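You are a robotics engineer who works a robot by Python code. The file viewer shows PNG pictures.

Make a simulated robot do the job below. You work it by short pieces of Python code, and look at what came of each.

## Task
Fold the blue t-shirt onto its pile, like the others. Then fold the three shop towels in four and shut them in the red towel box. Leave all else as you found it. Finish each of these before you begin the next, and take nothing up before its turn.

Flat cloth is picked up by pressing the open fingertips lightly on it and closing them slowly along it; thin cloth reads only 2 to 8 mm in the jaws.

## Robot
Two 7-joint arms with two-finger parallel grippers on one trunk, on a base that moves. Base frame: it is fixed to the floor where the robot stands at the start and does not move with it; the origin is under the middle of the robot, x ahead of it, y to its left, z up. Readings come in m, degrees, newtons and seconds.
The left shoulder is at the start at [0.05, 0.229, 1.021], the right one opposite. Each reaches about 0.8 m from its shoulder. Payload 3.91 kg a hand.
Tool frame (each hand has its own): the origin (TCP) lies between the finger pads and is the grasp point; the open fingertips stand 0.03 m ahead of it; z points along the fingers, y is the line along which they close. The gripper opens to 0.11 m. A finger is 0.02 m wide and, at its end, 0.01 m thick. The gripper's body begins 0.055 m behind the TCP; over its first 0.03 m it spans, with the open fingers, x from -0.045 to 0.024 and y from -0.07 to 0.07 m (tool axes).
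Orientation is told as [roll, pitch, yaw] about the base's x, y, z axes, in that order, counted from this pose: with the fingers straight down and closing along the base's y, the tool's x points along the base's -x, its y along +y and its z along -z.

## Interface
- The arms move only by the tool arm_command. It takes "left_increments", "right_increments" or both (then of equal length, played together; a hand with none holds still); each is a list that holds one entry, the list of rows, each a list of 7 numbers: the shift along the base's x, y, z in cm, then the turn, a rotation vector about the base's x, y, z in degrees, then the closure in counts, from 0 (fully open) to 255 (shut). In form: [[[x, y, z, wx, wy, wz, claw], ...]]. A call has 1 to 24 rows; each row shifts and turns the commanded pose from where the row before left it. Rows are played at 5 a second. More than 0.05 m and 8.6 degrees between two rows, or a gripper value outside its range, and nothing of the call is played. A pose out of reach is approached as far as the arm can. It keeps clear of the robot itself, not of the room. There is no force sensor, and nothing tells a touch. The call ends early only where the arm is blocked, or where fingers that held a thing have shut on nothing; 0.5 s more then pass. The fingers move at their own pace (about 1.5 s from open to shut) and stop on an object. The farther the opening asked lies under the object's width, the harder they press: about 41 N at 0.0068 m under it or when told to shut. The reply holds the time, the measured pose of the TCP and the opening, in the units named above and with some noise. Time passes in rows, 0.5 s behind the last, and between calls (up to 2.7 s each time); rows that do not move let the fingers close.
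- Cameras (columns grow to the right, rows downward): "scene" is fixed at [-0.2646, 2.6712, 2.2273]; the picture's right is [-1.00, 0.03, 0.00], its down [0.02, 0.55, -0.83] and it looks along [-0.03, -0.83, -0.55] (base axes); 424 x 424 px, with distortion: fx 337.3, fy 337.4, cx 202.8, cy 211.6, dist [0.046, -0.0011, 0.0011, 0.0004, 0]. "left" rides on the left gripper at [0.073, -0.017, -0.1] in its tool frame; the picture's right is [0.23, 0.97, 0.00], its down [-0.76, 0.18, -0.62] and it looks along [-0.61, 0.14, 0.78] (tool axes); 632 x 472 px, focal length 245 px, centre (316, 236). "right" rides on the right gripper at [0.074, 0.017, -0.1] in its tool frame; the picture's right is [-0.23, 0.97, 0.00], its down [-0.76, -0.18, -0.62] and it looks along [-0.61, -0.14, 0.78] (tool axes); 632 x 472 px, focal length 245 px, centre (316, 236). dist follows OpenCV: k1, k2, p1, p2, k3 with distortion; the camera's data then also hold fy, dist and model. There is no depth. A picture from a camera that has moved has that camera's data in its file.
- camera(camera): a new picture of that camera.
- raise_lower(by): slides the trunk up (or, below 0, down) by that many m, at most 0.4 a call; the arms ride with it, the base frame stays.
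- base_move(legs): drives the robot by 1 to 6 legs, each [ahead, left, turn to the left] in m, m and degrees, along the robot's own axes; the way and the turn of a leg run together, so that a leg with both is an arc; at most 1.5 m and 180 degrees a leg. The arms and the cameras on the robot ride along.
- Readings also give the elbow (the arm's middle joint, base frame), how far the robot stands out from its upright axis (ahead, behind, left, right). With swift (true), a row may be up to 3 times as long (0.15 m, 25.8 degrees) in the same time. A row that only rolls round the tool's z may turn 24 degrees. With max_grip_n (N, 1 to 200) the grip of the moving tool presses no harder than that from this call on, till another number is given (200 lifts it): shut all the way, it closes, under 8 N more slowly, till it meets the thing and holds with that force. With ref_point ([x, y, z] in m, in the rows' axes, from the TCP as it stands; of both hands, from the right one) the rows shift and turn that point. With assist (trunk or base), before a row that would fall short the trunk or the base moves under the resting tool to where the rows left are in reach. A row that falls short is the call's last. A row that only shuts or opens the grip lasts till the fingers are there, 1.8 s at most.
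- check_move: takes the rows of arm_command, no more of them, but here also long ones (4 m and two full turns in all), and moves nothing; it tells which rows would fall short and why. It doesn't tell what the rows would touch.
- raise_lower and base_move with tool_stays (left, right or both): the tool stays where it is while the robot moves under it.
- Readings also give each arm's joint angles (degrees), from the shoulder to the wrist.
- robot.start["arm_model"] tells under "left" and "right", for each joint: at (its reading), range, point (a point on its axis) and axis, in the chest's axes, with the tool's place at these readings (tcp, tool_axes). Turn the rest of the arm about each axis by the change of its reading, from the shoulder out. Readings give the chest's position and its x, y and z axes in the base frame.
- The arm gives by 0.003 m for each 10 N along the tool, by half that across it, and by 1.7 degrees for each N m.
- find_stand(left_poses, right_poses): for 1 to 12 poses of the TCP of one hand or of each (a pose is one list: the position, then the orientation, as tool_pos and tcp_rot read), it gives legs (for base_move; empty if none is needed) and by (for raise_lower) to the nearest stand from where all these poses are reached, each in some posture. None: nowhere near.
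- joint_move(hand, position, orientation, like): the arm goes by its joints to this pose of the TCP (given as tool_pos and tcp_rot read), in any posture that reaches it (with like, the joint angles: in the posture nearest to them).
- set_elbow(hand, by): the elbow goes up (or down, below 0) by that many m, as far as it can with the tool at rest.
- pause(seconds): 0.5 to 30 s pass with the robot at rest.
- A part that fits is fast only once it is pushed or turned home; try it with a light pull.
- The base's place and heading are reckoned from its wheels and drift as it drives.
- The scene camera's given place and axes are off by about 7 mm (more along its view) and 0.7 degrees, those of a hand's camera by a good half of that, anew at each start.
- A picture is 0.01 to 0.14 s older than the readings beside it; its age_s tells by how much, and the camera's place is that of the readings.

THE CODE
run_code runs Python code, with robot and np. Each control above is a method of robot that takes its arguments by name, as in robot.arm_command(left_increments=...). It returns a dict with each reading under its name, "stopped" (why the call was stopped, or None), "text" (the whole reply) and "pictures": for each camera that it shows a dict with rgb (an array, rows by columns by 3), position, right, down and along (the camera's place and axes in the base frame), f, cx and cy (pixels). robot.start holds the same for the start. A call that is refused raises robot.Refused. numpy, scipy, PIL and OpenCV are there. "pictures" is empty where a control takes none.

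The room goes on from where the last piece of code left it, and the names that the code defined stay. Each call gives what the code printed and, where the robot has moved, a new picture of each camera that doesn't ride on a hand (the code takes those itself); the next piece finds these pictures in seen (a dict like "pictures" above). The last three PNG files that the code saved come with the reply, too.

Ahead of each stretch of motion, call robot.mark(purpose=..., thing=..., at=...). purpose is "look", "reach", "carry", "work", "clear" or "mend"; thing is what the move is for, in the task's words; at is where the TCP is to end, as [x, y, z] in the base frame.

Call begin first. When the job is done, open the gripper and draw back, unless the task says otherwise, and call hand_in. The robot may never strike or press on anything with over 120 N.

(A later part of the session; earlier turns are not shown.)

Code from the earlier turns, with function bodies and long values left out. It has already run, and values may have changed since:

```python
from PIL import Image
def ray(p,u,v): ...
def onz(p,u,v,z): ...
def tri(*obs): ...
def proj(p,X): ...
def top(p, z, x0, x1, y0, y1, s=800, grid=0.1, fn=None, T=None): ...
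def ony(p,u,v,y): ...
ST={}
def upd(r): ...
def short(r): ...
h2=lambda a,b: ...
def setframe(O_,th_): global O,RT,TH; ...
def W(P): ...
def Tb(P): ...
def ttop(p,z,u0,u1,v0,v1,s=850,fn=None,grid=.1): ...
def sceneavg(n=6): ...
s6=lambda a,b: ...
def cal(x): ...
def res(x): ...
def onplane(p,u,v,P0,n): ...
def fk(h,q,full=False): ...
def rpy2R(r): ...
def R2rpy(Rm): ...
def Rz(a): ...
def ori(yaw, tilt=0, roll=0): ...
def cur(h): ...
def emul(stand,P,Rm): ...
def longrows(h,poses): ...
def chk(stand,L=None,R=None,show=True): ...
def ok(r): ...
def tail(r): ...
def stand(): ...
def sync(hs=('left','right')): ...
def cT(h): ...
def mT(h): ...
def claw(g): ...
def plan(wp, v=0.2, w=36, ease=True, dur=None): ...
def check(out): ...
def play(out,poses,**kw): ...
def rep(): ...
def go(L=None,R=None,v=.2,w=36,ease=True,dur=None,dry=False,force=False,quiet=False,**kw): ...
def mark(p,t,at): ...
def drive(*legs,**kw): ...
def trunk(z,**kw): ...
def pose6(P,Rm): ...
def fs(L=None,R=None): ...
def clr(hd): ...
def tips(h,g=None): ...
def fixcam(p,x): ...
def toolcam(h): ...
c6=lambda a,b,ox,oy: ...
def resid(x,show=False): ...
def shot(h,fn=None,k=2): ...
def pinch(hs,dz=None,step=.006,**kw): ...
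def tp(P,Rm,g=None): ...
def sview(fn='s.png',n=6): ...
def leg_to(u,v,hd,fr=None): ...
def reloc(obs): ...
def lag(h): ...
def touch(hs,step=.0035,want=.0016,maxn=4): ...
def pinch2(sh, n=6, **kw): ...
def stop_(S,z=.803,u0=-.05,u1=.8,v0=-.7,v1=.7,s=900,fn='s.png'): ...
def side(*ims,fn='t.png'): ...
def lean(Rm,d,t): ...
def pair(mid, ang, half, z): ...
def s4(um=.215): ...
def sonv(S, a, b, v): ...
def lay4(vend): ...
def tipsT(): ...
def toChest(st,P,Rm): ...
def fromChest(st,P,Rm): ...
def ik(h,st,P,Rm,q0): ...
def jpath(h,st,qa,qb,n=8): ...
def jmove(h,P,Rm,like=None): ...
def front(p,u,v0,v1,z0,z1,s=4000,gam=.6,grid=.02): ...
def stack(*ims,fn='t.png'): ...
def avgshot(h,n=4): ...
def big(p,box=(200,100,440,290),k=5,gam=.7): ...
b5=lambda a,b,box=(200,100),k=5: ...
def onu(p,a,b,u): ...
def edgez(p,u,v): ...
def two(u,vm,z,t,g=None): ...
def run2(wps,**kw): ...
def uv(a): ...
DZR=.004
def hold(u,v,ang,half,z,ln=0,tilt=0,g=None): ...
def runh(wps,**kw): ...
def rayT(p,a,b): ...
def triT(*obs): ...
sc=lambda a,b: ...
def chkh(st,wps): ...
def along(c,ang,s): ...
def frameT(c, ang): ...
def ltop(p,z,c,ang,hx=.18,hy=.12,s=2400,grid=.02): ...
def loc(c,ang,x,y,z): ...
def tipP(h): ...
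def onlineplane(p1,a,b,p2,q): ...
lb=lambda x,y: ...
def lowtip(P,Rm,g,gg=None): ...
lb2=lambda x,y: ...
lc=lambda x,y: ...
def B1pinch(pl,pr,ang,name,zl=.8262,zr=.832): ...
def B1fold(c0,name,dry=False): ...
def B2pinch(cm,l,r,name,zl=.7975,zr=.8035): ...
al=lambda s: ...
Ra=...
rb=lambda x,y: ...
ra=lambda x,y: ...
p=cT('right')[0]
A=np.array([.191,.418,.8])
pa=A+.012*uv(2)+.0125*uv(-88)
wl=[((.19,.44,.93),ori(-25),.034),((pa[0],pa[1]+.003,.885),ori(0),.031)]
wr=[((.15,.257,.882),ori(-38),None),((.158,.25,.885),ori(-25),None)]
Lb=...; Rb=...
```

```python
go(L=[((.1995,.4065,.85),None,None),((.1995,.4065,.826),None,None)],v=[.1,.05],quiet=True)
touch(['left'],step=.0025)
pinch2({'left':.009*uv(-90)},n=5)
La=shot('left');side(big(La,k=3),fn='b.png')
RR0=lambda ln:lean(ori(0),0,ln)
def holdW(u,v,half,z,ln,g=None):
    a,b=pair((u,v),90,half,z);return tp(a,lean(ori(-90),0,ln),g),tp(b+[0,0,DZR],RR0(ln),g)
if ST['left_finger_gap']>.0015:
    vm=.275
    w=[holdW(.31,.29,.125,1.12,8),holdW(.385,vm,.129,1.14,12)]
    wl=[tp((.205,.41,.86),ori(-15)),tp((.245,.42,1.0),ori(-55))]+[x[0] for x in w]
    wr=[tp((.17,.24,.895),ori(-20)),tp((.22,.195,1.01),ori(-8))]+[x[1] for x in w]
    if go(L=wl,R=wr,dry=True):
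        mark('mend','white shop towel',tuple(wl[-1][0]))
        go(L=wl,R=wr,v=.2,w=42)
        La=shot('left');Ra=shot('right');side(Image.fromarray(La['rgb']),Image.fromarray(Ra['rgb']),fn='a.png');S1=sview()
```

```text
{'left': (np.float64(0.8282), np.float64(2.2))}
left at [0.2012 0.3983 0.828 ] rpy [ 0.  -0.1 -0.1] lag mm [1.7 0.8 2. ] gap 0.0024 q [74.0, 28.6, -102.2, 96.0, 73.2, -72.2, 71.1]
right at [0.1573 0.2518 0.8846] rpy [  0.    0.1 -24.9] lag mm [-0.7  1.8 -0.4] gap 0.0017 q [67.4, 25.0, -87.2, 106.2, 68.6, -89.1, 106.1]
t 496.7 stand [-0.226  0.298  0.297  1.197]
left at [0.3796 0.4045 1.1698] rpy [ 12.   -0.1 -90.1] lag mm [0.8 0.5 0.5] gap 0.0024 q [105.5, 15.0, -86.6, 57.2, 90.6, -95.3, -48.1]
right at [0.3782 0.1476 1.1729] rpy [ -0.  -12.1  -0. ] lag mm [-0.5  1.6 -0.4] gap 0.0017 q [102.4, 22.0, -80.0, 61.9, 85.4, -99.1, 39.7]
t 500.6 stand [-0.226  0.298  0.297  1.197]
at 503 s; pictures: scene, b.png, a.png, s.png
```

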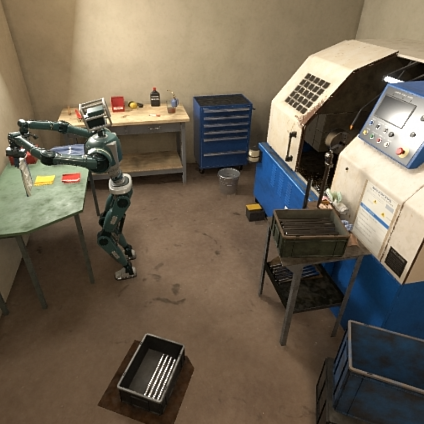

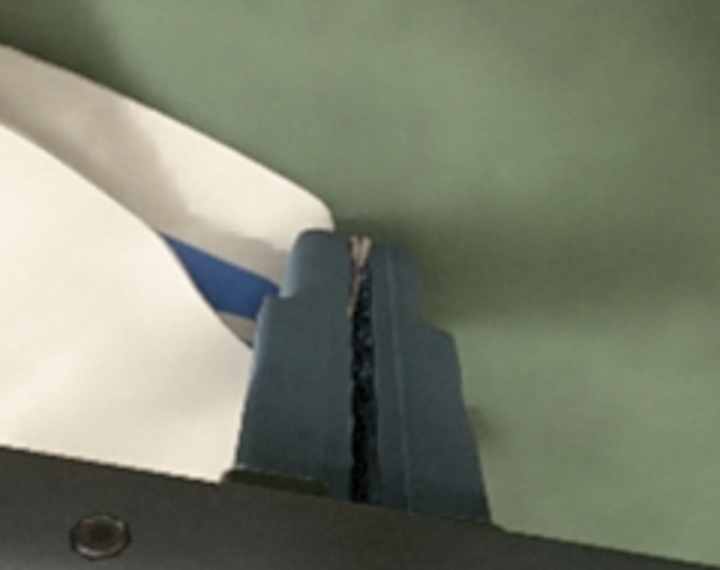

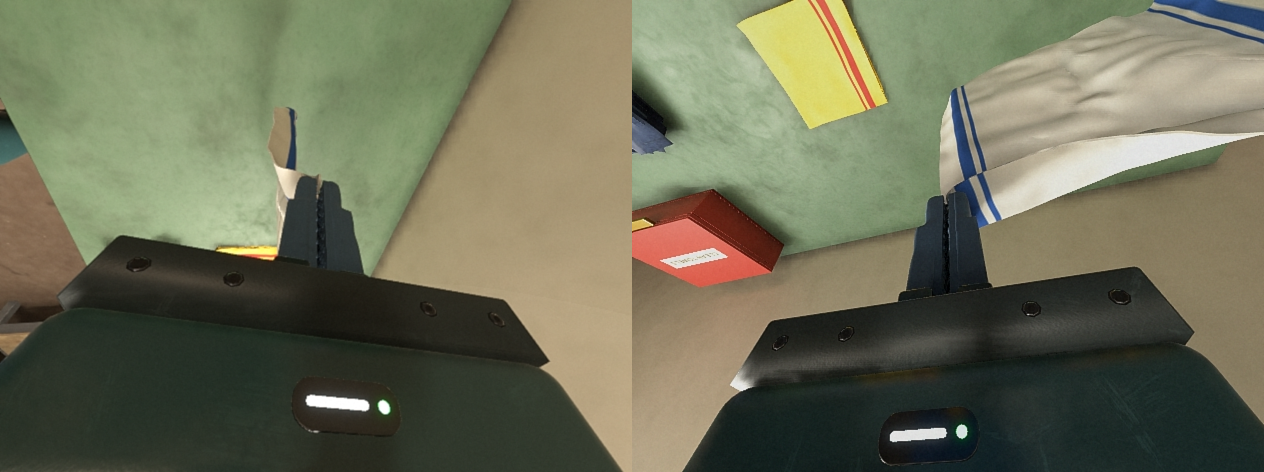

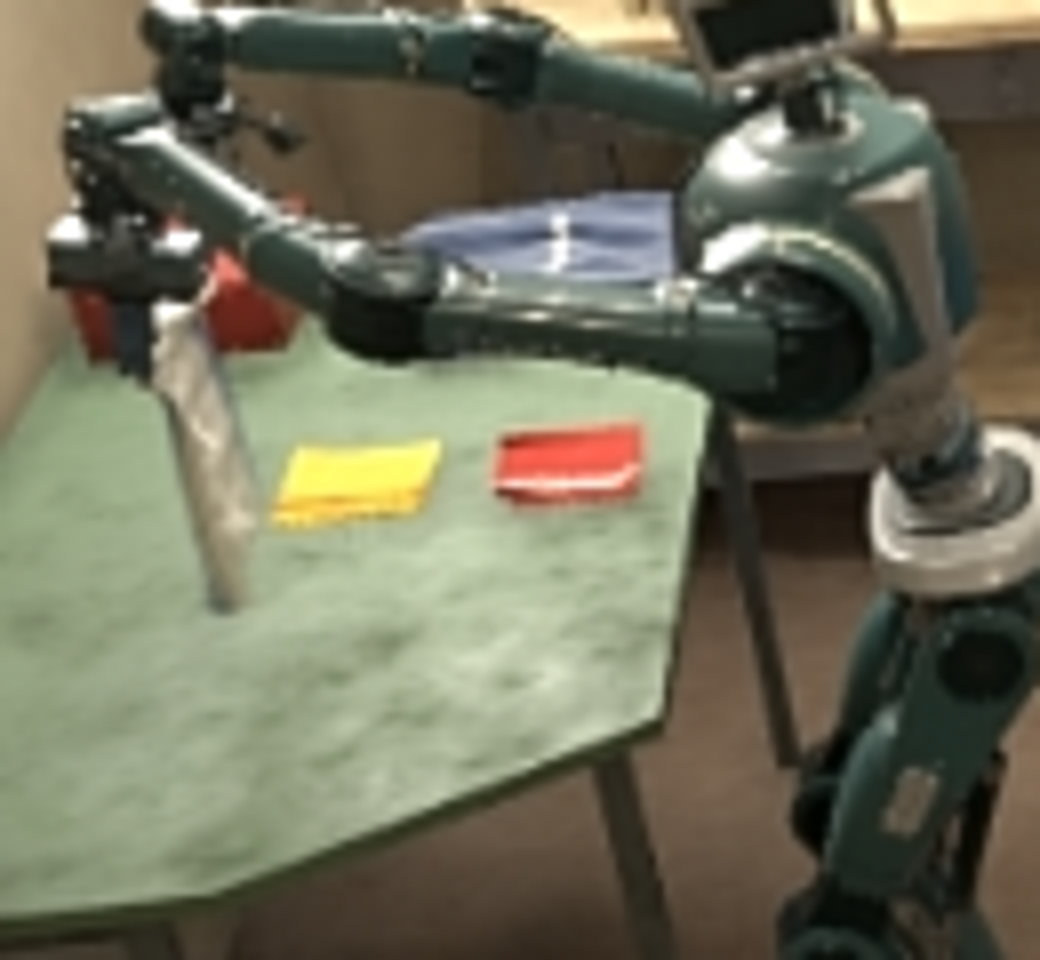

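```python
hf=.133
w=[holdW(.425,vm,hf,1.11,16),holdW(.385,vm,hf,1.06,14),holdW(.25,vm,hf,.94,10),holdW(.135,vm,hf,.838,6),holdW(.088,vm,hf,.807,3)]
if go(L=[x[0] for x in w],R=[x[1] for x in w],dry=True):
    mark('mend','white shop towel',tuple(w[-1][0][0]))
    go(L=[x[0] for x in w],R=[x[1] for x in w],v=.17,w=40)
    La=shot('left');Ra=shot('right');side(Image.fromarray(La['rgb']),Image.fromarray(Ra['rgb']),fn='a.png');S1=sview()
```

```text
left at [0.0875 0.4085 0.8377] rpy [  3.2  -0.1 -90.1] lag mm [1.  0.5 0.7] gap 0.0024 q [73.3, 36.0, -108.5, 122.6, 59.2, -74.6, 3.2]
right at [0.0856 0.1438 0.8407] rpy [ 0.4 -2.7  0.2] lag mm [-0.8  1.8 -0.3] gap 0.0017 q [65.8, 47.7, -100.4, 126.5, 56.8, -77.4, 84.3]
t 508.1 stand [-0.226  0.299  0.297  1.198]
at 508 s; pictures: scene, a.png, s.png
```

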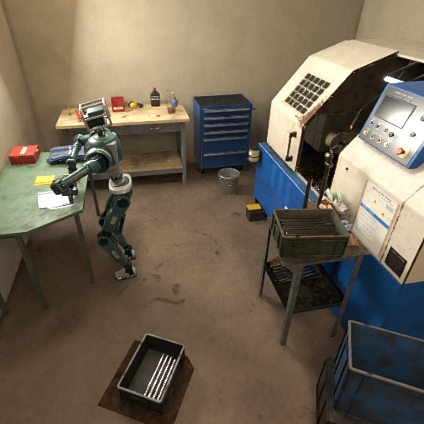

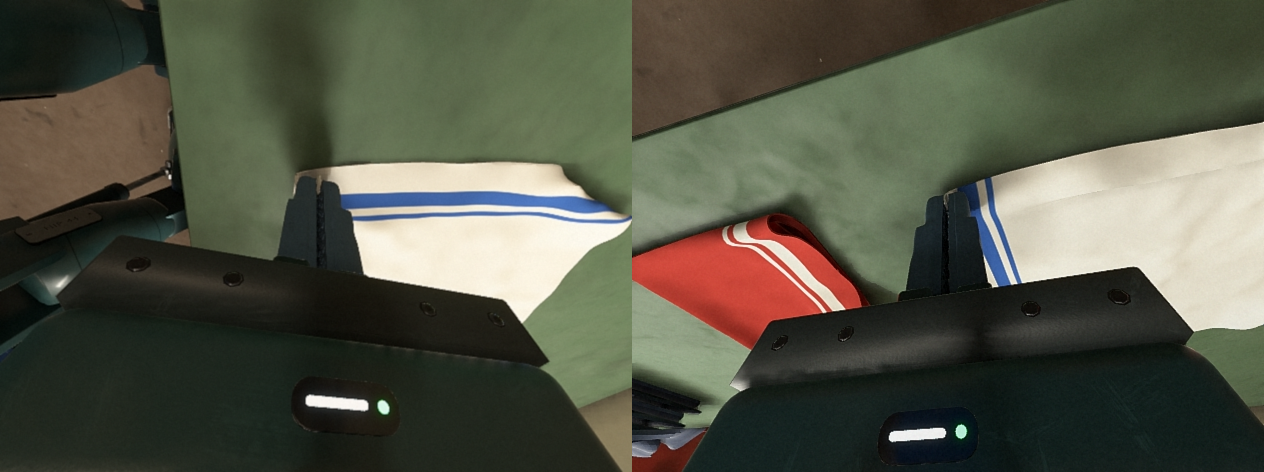

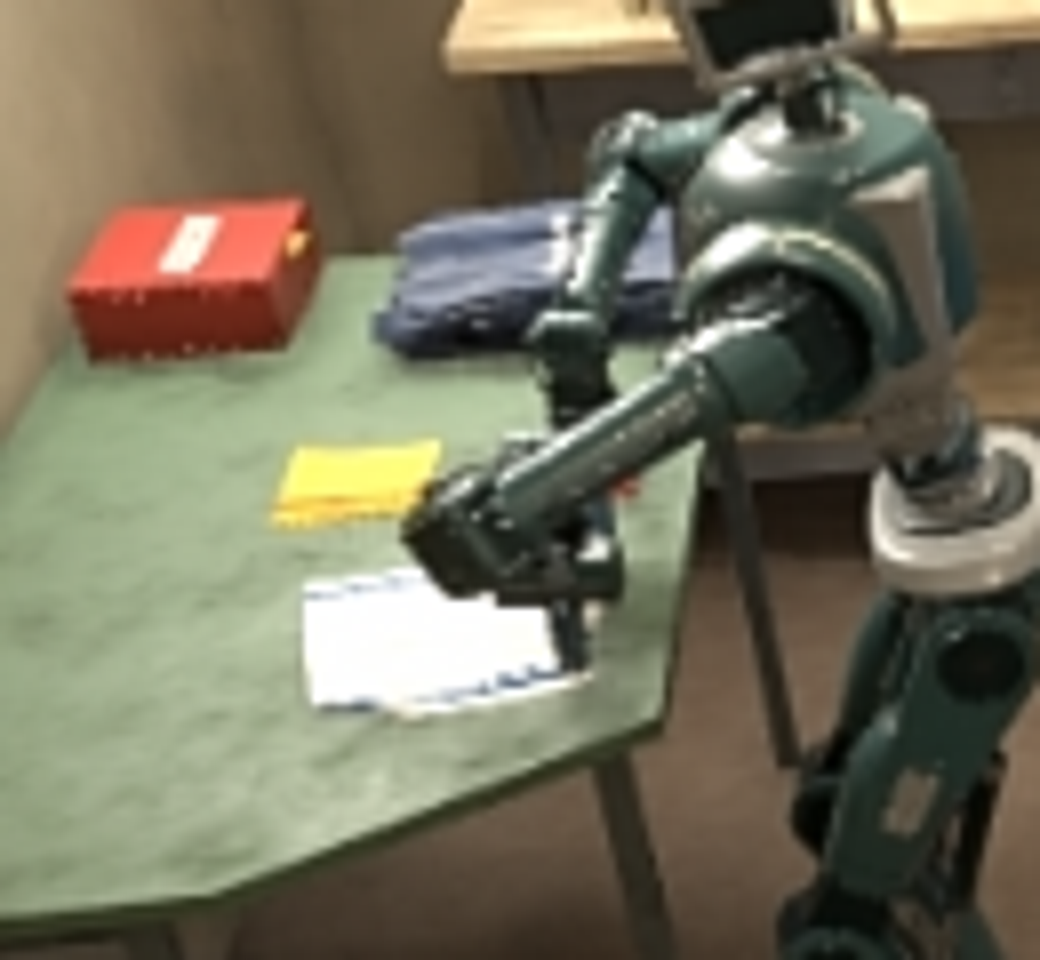

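```python
pl=tipP('left');pr=tipP('right')
wl=[tp(pl+[-.016,0,0],ori(-90),.036),tp(pl+[-.04,0,0],lean(ori(-90),0,-3),.04),tp(pl+[-.042,0,.04],lean(ori(-90),0,-3),.04),tp((.21,.425,.92),ori(-90),.04)]
wr=[tp(pr+[0,-.014,-.001],ori(0),.03),tp(pr+[0,-.034,-.001],ori(0),.03),tp(pr+[.005,-.034,.045],ori(10),.036),tp((.21,.15,.924),ori(90),.04)]
if go(L=wl,R=wr,dry=True):
    go(L=wl,R=wr,v=.15,w=45,dur=[.7,.4,0,0])
    La=avgshot('left');Ra=avgshot('right')
    side(ttop(La,.80,.0,.42,.08,.48,s=1600,grid=.05),ttop(Ra,.803,.0,.42,.08,.48,s=1600,grid=.05))
    side(Image.fromarray(La['rgb']),Image.fromarray(Ra['rgb']),fn='a.png')
```

```text
left at [0.211  0.4259 0.95  ] rpy [ -0.2   0.  -89.9] lag mm [ 1.   0.9 -0. ] gap 0.0408 q [86.7, 36.0, -96.3, 104.2, 85.5, -82.7, -21.5]
right at [0.2093 0.152  0.9543] rpy [ 0.  -0.1 89.9] lag mm [-0.7  2.   0.3] gap 0.0411 q [85.2, 40.5, -93.8, 106.6, 84.6, -84.4, -23.1]
t 512.7 stand [-0.226  0.299  0.297  1.198]
at 513 s; pictures: scene, t.png, a.png
```

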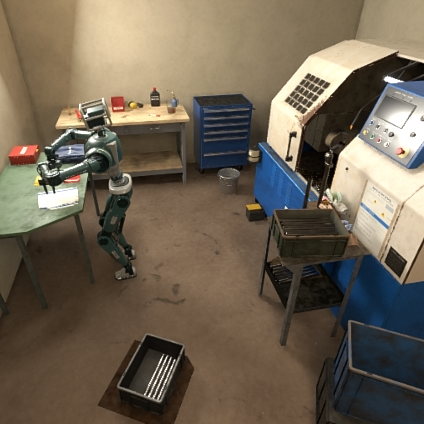

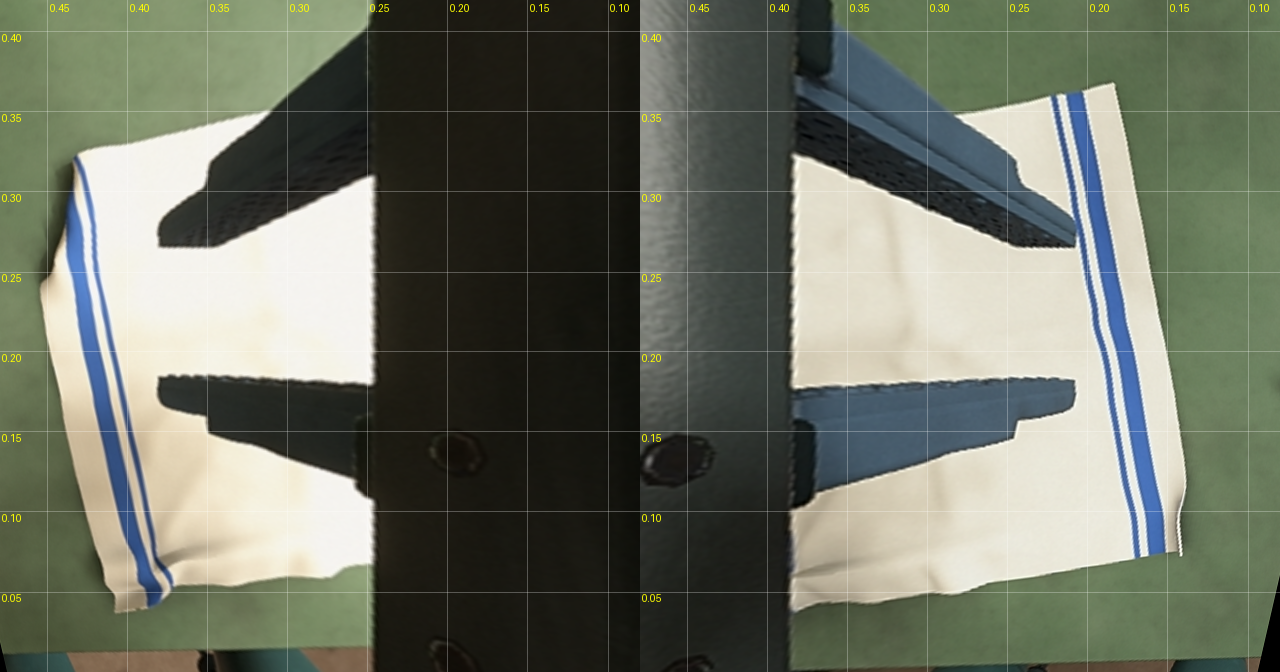

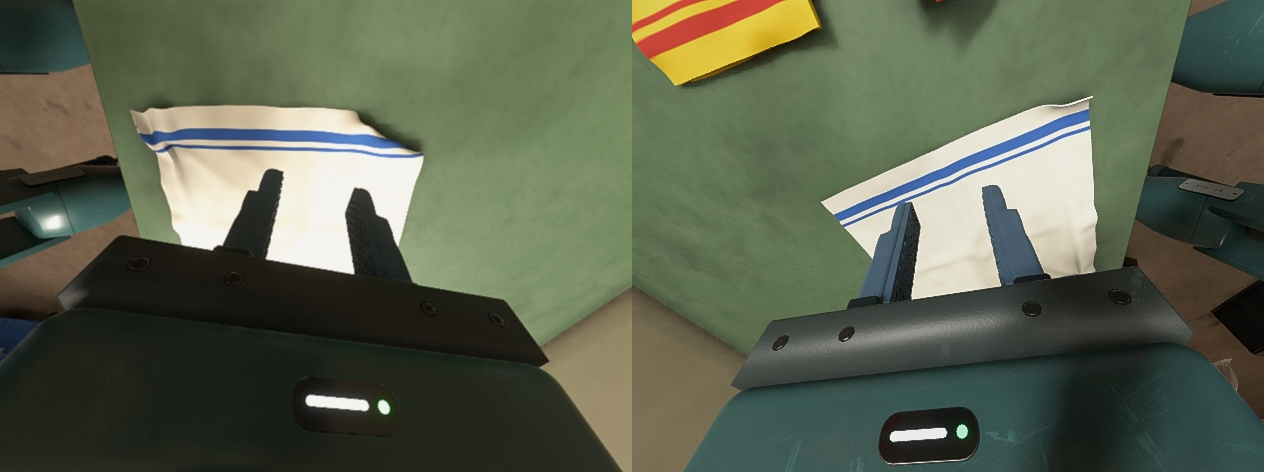

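```python
pl=np.array([.329,.323]);pr=np.array([.066,.273])
wl=[((.28,.39,.94),ori(-130),.04),((pl[0],pl[1],.90),ori(-169),.04)];wr=[((.13,.19,.94),ori(50),.04),((pr[0],pr[1],.90),ori(11),.04)]
dl=[((pl[0],pl[1],.826),None,None),((pl[0],pl[1],.99),None,None)];dr=[((pr[0],pr[1],.832),None,None),((pr[0],pr[1],.99),None,None)]
h=[hold(.21,.29,45,.133,.96),hold(.25,.29,90,.133,.96),hold(*along((.27,.322),135,-.03),135,.133,.96,8)]
okk=go(L=wl+dl+[x[0] for x in h],R=wr+dr+[x[1] for x in h],v=.4,dry=True);print(okk)
if okk:
    mark('mend','white shop towel',(pl[0],pl[1],.83))
    go(L=wl,R=wr,v=.17,w=45)
    La=avgshot('left');Ra=avgshot('right');cc=(.1975,.298)
    side(ltop(La,.80,cc,11,.17,.17,2000),ltop(Ra,.803,cc,11,.17,.17,2000))
```

```text
True
left at [0.3293 0.3242 0.9003] rpy [   0.    -0.2 -168.9] lag mm [0.3 1.2 0.3] gap 0.0408 q [81.5, 5.7, -96.7, 56.3, 87.3, -79.2, -117.9]
right at [0.0649 0.275  0.8995] rpy [-0.1  0.  11.1] lag mm [-1.1  2.  -0.5] gap 0.0411 q [73.3, 21.0, -96.6, 121.5, 70.1, -87.7, 91.0]
t 515.5 stand [-0.226  0.299  0.292  1.196]
at 516 s; pictures: scene, t.png
```

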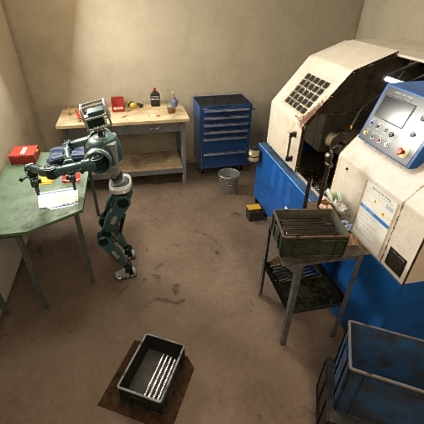

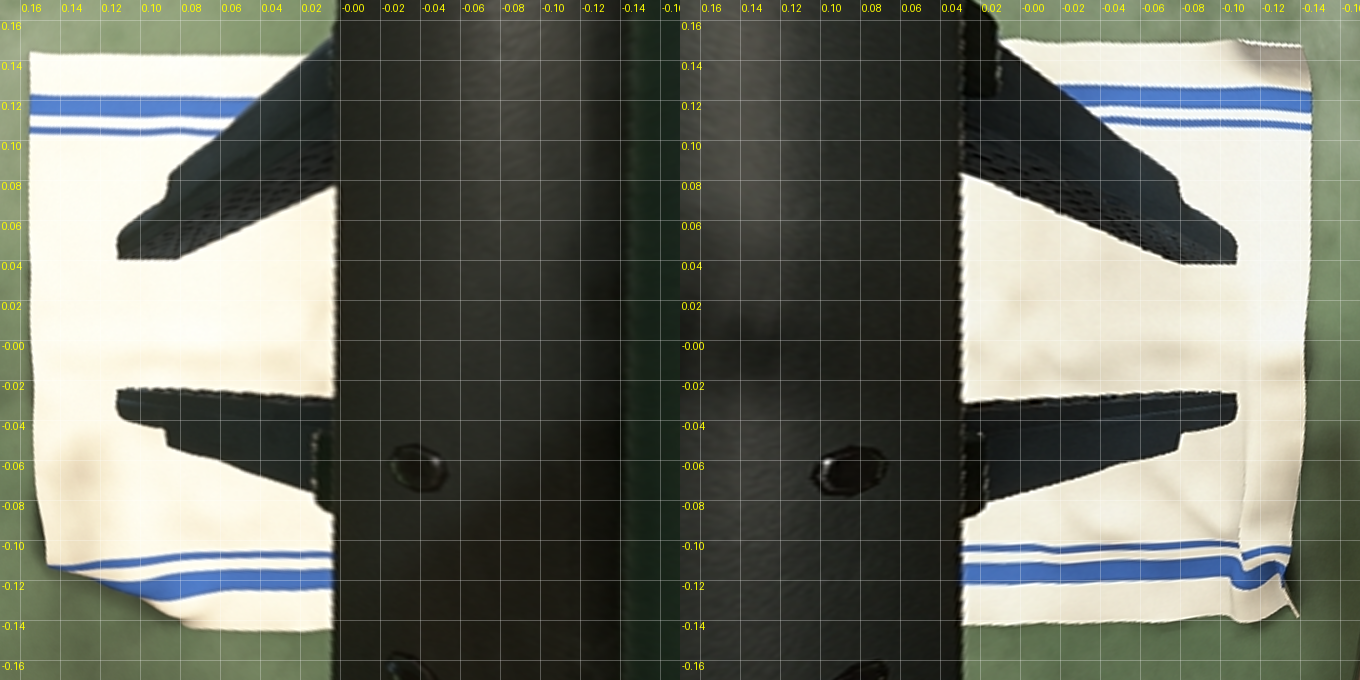

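```python
La,Ra=B1pinch(loc(cc,11,-.001,.141,0),loc(cc,11,.0015,-.129,0),11,'white shop towel')
a,b=tipP('left'),tipP('right');HB=np.linalg.norm((a-b)[:2])/2+.001;m=(a+b)/2;print(HB)
if min(ST['left_finger_gap'],ST['right_finger_gap'])>.0018:
    mark('work','white shop towel',(.2,.43,.995))
    runh([(m[0],m[1],11,HB-.001,.87),(m[0]+.005,m[1],16,HB,.96),(.24,.30,75,HB,.975),(*along((.27,.322),135,-.035),135,HB,.972,8)],v=.17,w=42)
    La=shot('left');Ra=shot('right');side(big(La,(200,20,440,290),k=3),big(Ra,(200,20,440,290),k=3));S1=sview()
```

```text
{'left': (np.float64(0.8271), np.float64(2.4)), 'right': (np.float64(0.8337), np.float64(1.7))}
left at [0.3364 0.3273 0.8271] rpy [   0.     0.1 -169.2] lag mm [0.7 1.4 2.4] gap 0.002 q [74.3, 0.8, -99.5, 44.0, 85.7, -72.0, -124.4]
right at [0.071  0.2744 0.8337] rpy [ 0.  0. 11.] lag mm [-0.2  2.5  1.7] gap 0.002 q [67.2, 20.6, -102.5, 114.2, 61.9, -81.1, 87.5]
t 521.0 stand [-0.226  0.299  0.297  1.198]
0.13600578691300608
left at [0.1965 0.4402 1.0019] rpy [  8.   -0.2 -45. ] lag mm [0.9 0.2 0.2] gap 0.002 q [94.3, 38.1, -96.3, 113.0, 84.7, -89.1, 29.7]
right at [0.3868 0.251  1.0054] rpy [ -8.   0. 135.] lag mm [-1.2  3.4 -0.3] gap 0.002 q [87.0, 8.8, -84.0, 51.6, 84.5, -84.5, -92.2]
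t 525.7 stand [-0.226  0.299  0.292  1.197]
at 529 s; pictures: scene, a.png, t.png, s.png
```

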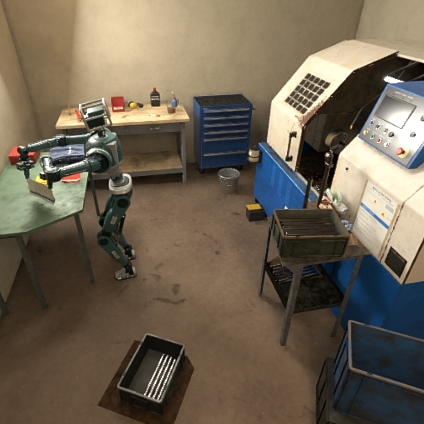

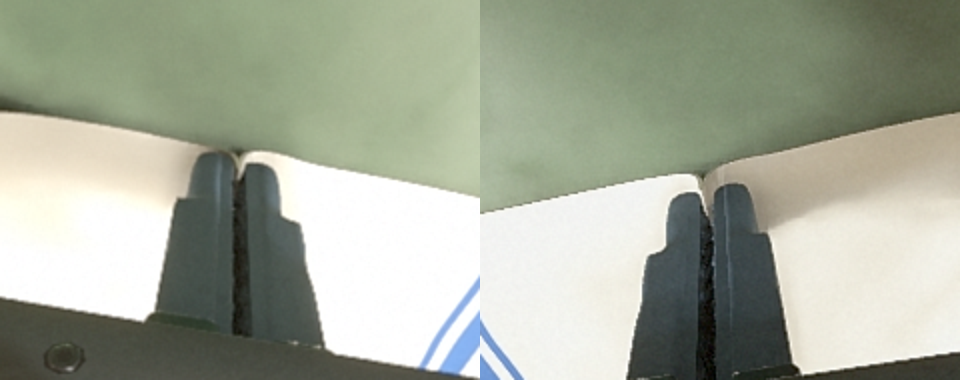

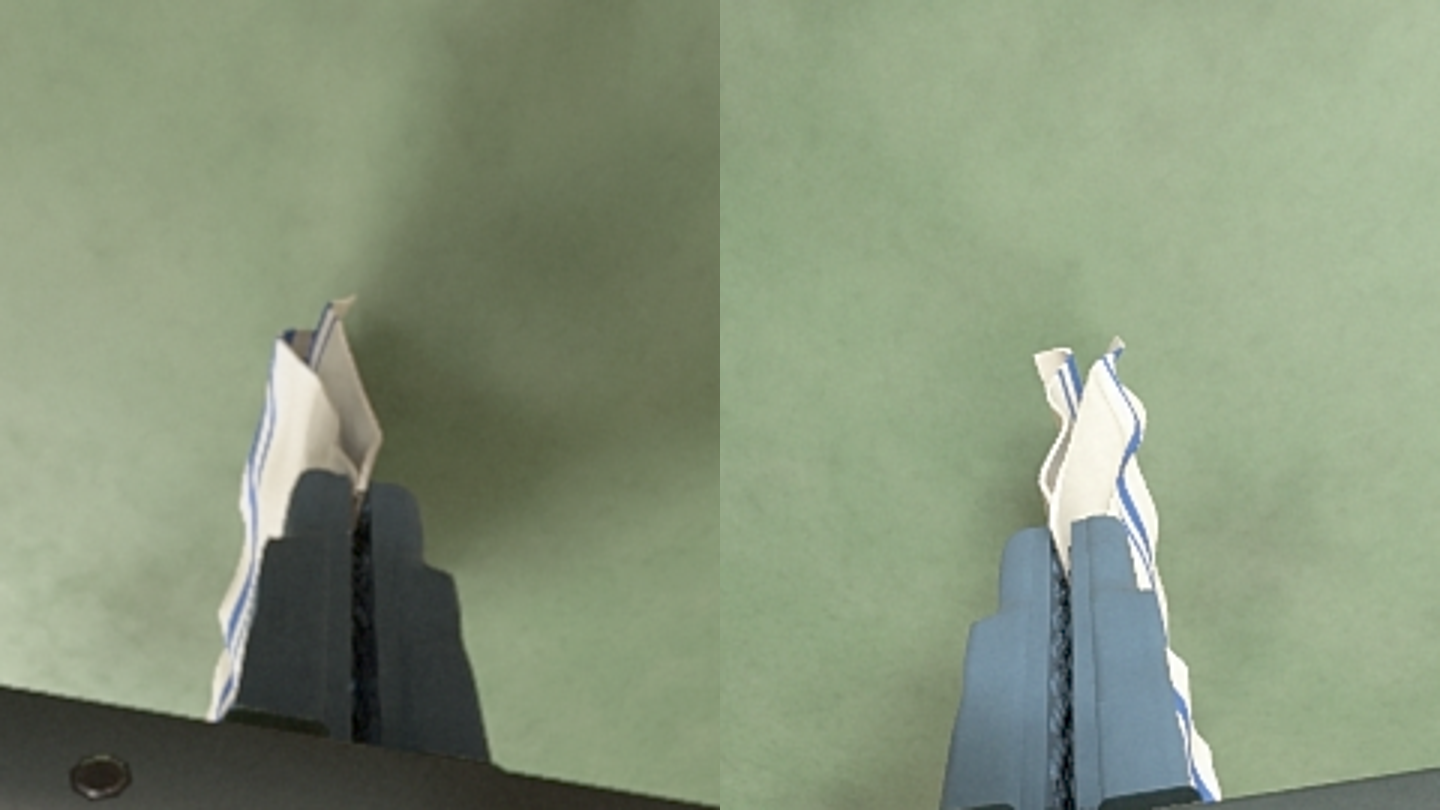

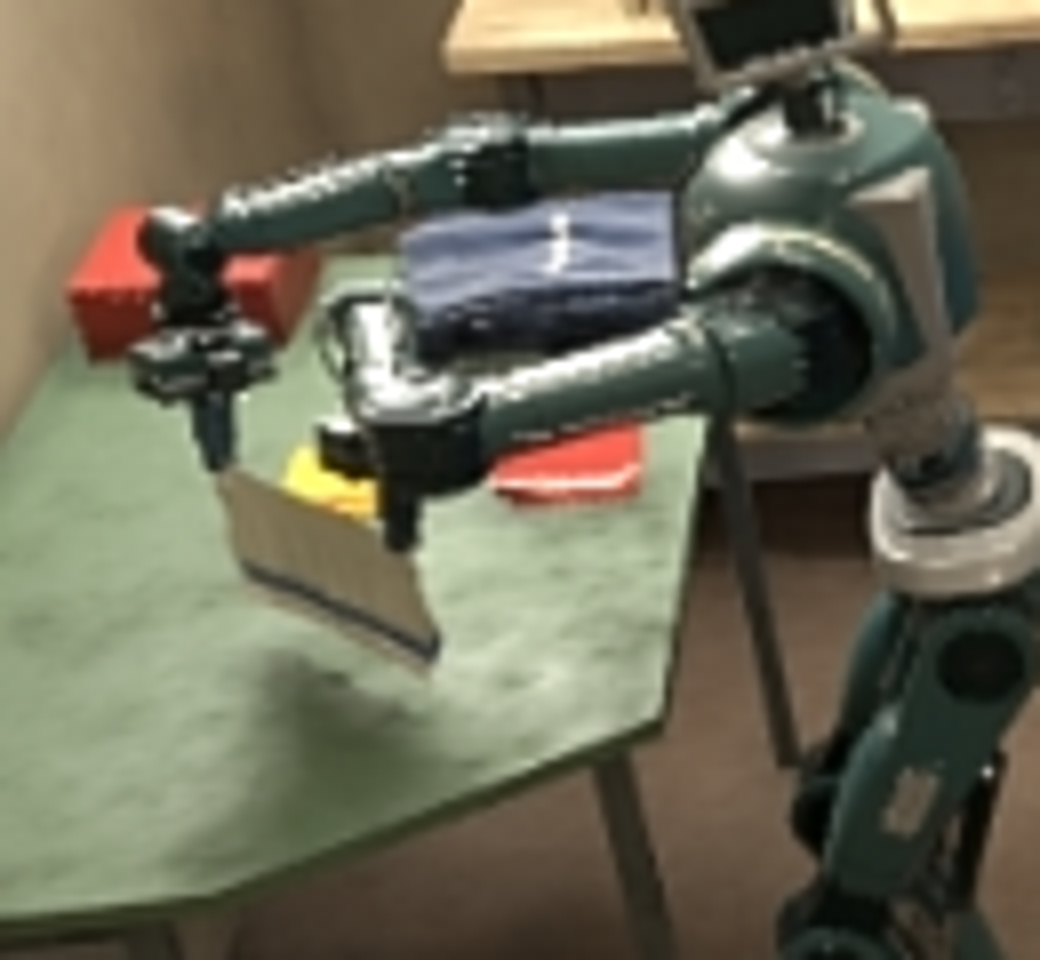

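```python
c0=(.27,.322)
dn=[(*along(c0,135,-.03),135,HB,.936,9),(*along(c0,135,.018),135,HB,.906,11),(*along(c0,135,.075),135,HB,.865,13),(*along(c0,135,.13),135,HB,.82,15),(*along(c0,135,.154),135,HB,.805,15)]
runh(dn,v=.13,w=40)
La=avgshot('left');Ra=avgshot('right');side(big(La,(280,140,520,290),k=3,gam=1.3),big(Ra,(130,150,370,310),k=3,gam=1.3))
```

```text
left at [0.0611 0.3036 0.8349] rpy [ 14.7  -0.3 -44.7] lag mm [ 1.7 -0.2  0.9] gap 0.002 q [73.5, 6.2, -111.7, 112.2, 59.3, -89.2, 68.1]
right at [0.2516 0.1148 0.8372] rpy [-14.5   0.  135.2] lag mm [-0.2  3.4 -0.8] gap 0.002 q [67.7, 46.7, -92.4, 98.0, 69.1, -59.8, -79.6]
t 531.3 stand [-0.226  0.299  0.297  1.196]
at 531 s; pictures: scene, t.png
```

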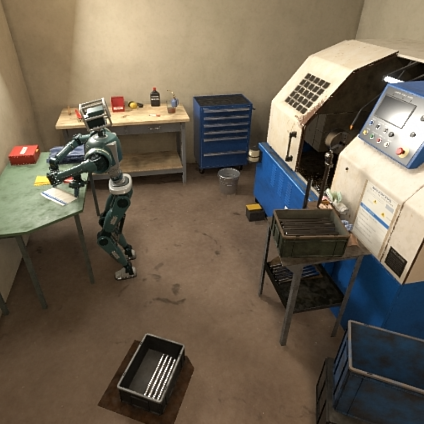

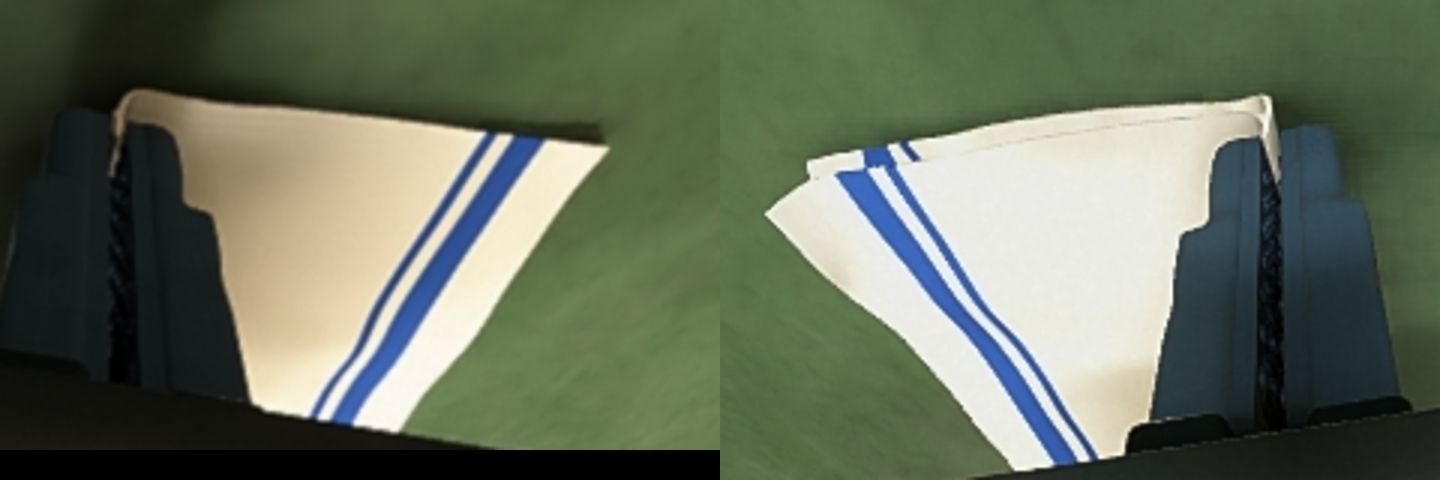

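```python
cm=along(c0,135,.154+.02-.0725-.006)
rel=[(*along(c0,135,.17),135,HB,.807,12,0,.036),(*along(c0,135,.187),135,HB,.84,5,0,.04),(*along(c0,135,.13),90,.105,.885,0,5,.042),(*cm,45,.062,.875,0,11,.044)]
mark('reach','white shop towel',(cm[0]+.045,cm[1]+.045,.9))
runh(rel,v=.15,w=42,dur=[.7,0,0,0])
La=avgshot('left');Ra=avgshot('right')
side(ltop(La,.803,cm,45),ltop(Ra,.806,cm,45))
side(big(La,(90,30,520,200),k=3,gam=1.4),fn='a.png')
```

```text
left at [0.251  0.3035 0.9053] rpy [  -0.2  -11.1 -135. ] lag mm [0.6 1.2 0.9] gap 0.0422 q [81.0, 13.4, -96.3, 75.3, 94.5, -76.8, -74.5]
right at [0.1542 0.2075 0.9088] rpy [  0.4 -11.   45.1] lag mm [-0.4  1.   0.4] gap 0.0445 q [67.5, 39.6, -85.4, 120.0, 64.1, -80.8, 35.3]
t 535.2 stand [-0.226  0.299  0.297  1.197]
at 535 s; pictures: scene, t.png, a.png
```

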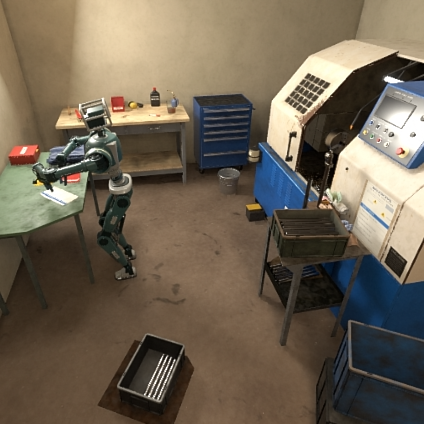

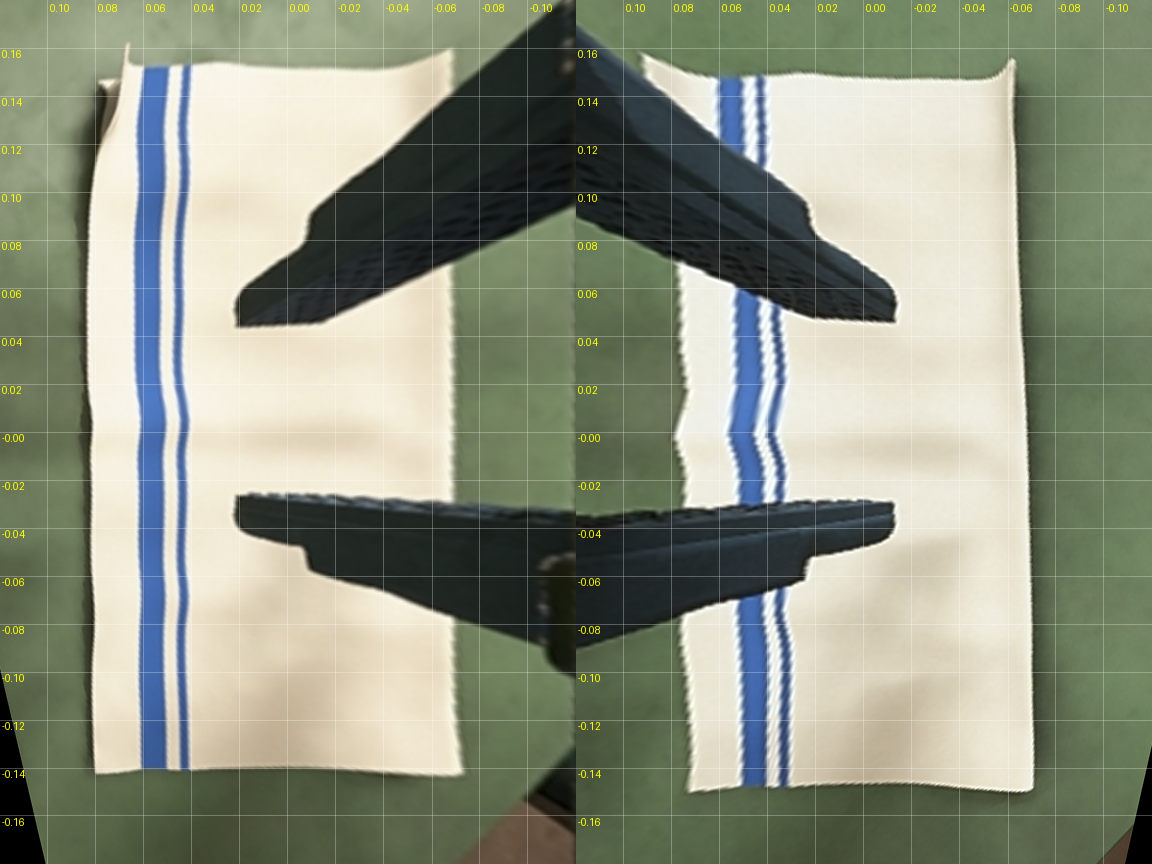

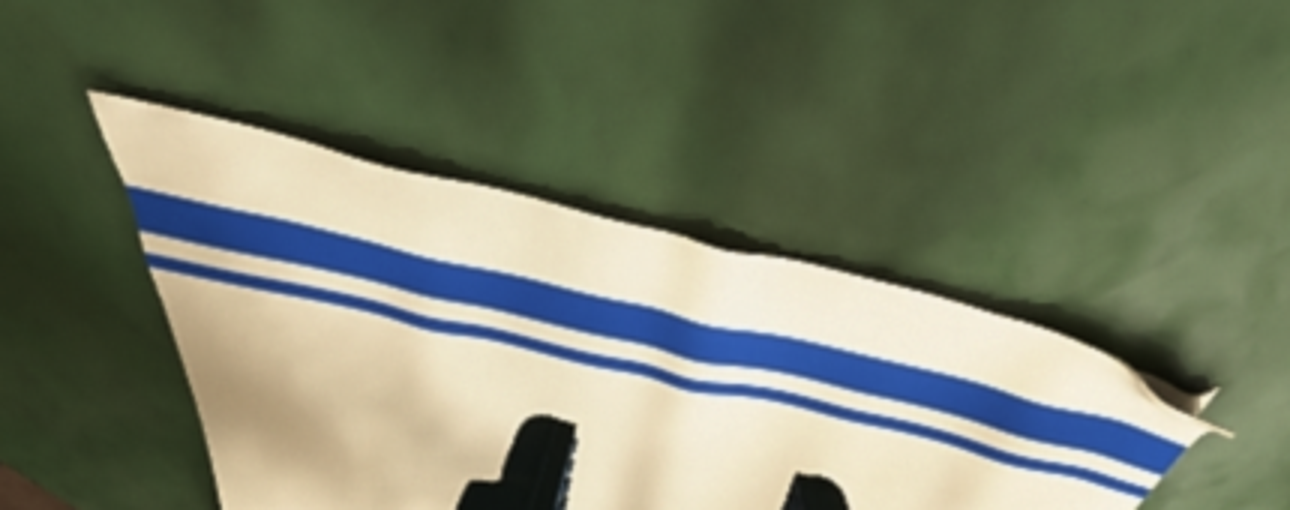

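```python
B2pinch(cm,(.005,.0575),(0,-.057),'white shop towel',zl=.7965)
a,b=tipP('left'),tipP('right');H2=np.linalg.norm((a-b)[:2])/2;m2=(a+b)/2;print(H2)
runh([(m2[0],m2[1],44,H2,.84,0,11)],v=.1)
La=avgshot('left');Ra=avgshot('right');side(big(La,(200,80,440,260),k=3,gam=1),big(Ra,(200,80,440,260),k=3,gam=1))
```

```text
{'left': (np.float64(0.8295), np.float64(3.6)), 'right': (np.float64(0.8354), np.float64(2.5))}
left at [0.2513 0.296  0.8296] rpy [   0.3  -11.3 -135.2] lag mm [0.6 0.3 3.7] gap 0.0082 q [73.0, 9.5, -98.3, 66.9, 90.0, -70.7, -78.7]
right at [0.1574 0.2127 0.8354] rpy [  0.3 -11.3  45.1] lag mm [-0.7  2.5  2.5] gap 0.0078 q [60.9, 37.0, -90.8, 112.4, 55.4, -72.7, 33.9]
t 540.6 stand [-0.227  0.299  0.292  1.198]
0.05730455915544594
left at [0.2501 0.2975 0.8702] rpy [   0.   -11.3 -136.1] lag mm [0.4 0.8 0.8] gap 0.0078 q [77.5, 11.4, -97.6, 71.8, 92.6, -73.9, -77.1]
right at [0.158  0.2108 0.8736] rpy [  0.3 -11.1  44.3] lag mm [-1.1  1.7  0.2] gap 0.0078 q [64.1, 38.2, -88.0, 116.3, 59.4, -77.2, 35.4]
t 541.9 stand [-0.226  0.299  0.297  1.198]
at 542 s; pictures: scene, a.png, t.png
```

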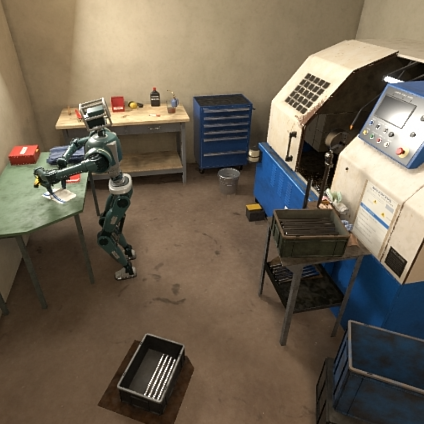

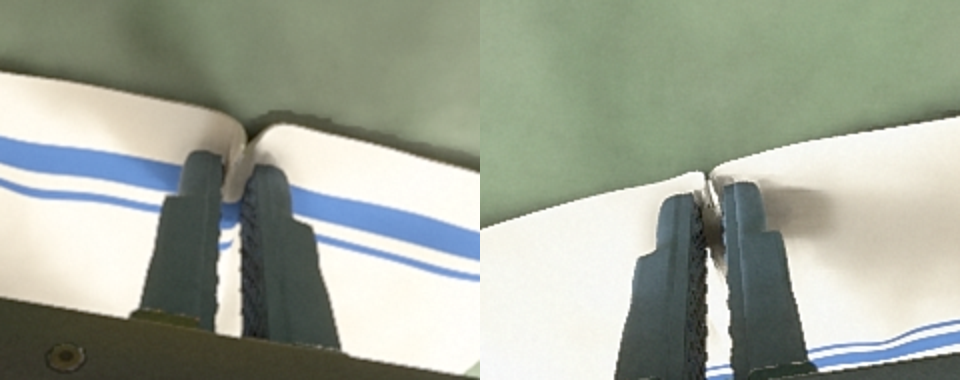

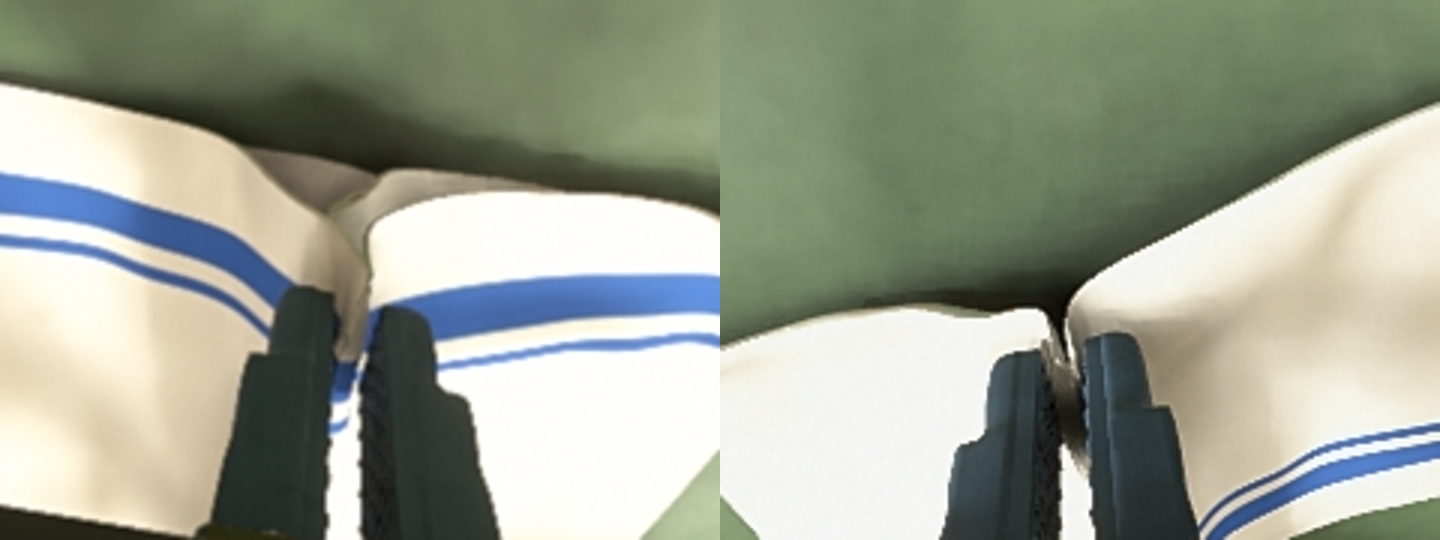

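```python
def toloc(P): return Rz(45)@(np.array(P)-np.array([cm[0],cm[1],0]))
lb=lambda x,y:(200+x/3-.33,80+y/3-.33)
for nm,q in [('lowpeak',(380,172)),('low2',(330,215)),('lowside',(245,147)),('upedge',(368,250)),('uptop',(345,360)),('shadow',(315,85))]:
    print(nm,[toloc(Tb(onz(La,*lb(*q),z))).round(3)[:2] for z in (.80,.81,.82,.83,.84,.85,.86)])
La=avgshot('left',8)
side(big(La,(270,110,390,220),k=9,gam=.8))
```

```text
lowpeak [array([0.006, 0.074]), array([0.004, 0.079]), array([0.003, 0.083]), array([0.002, 0.088]), array([0.001, 0.093]), array([0.   , 0.098]), array([-0.001,  0.103])]
low2 [array([-0.003,  0.061]), array([-0.004,  0.067]), array([-0.004,  0.072]), array([-0.005,  0.078]), array([-0.005,  0.084]), array([-0.006,  0.09 ]), array([-0.006,  0.096])]
lowside [array([-0.024,  0.072]), array([-0.024,  0.077]), array([-0.023,  0.083]), array([-0.022,  0.088]), array([-0.021,  0.093]), array([-0.02 ,  0.098]), array([-0.019,  0.103])]
upedge [array([0.007, 0.054]), array([0.006, 0.06 ]), array([0.005, 0.066]), array([0.004, 0.072]), array([0.003, 0.079]), array([0.001, 0.085]), array([0.   , 0.091])]
uptop [array([0.009, 0.018]), array([0.008, 0.027]), array([0.006, 0.035]), array([0.005, 0.044]), array([0.004, 0.052]), array([0.002, 0.061]), array([0.001, 0.069])]
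shadow [array([-0.012,  0.088]), array([-0.012,  0.092]), array([-0.012,  0.097]), array([-0.012,  0.101]), array([-0.012,  0.105]), array([-0.012,  0.109]), array([-0.012,  0.113])]
at 542 s; pictures: t.png
```

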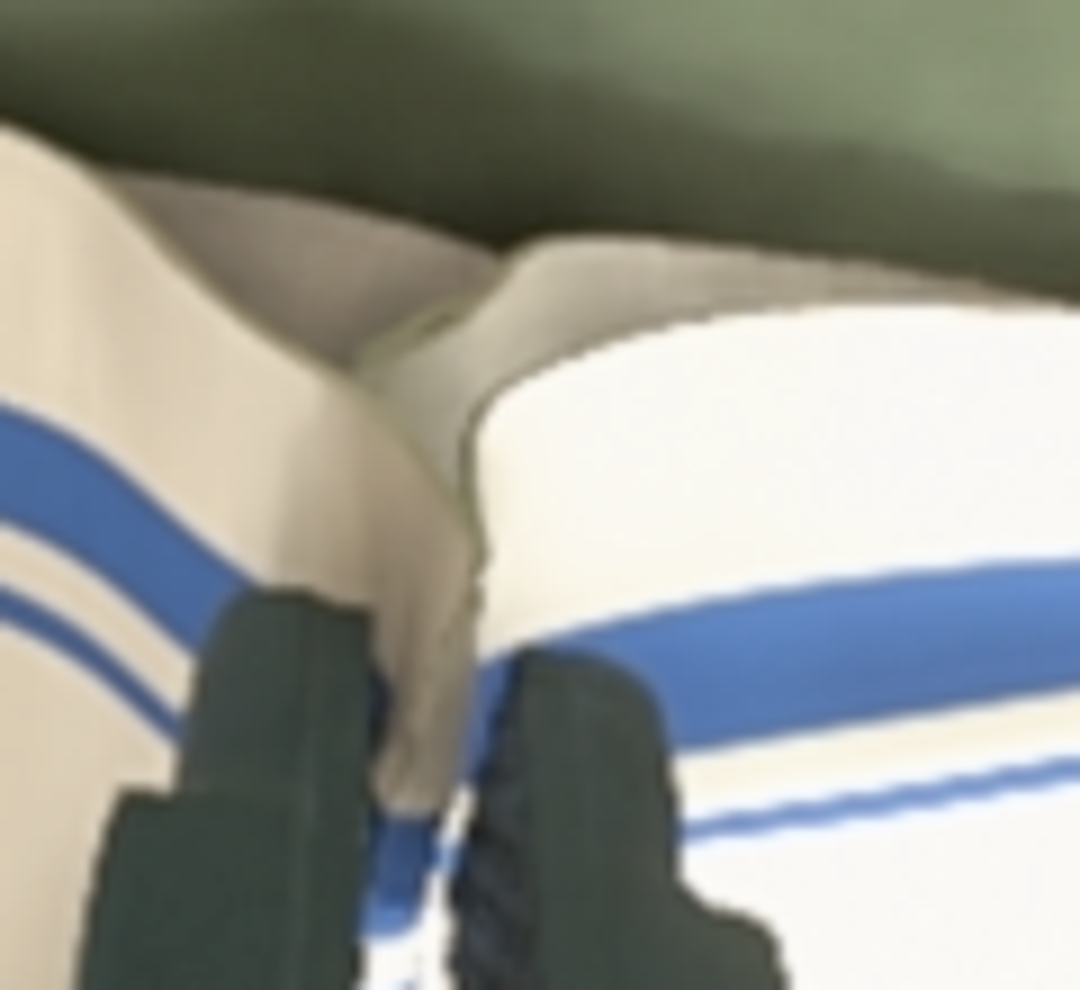

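```python
RL=ori(-135,9)
mark('mend','white shop towel',tuple(loc(cm,45,.003,.066,.83)))
wl=[tp(loc(cm,45,.004,.058,.824),RL),tp(loc(cm,45,.002,.059,.821),RL,.038),tp(loc(cm,45,.002,.066,.815),RL,.04),tp(loc(cm,45,.002,.066,.7975),RL,.04)]
pr=tipP('right');RR=cT('right')[1]
wr=[tp([pr[0],pr[1],.826],RR),tp([pr[0],pr[1],.815],RR),tp([pr[0],pr[1],.81],RR),tp([pr[0],pr[1],.81],RR)]
go(L=wl,R=wr,v=.06,dur=[0,.6,.3,0],quiet=True)
touch(['left'],want=.002,step=.002)
La=avgshot('left');side(big(La,(250,110,410,230),k=6,gam=.9),fn='a.png')
```

```text
{'left': (np.float64(0.8292), np.float64(2.1))}
at 544 s; pictures: scene, a.png
```

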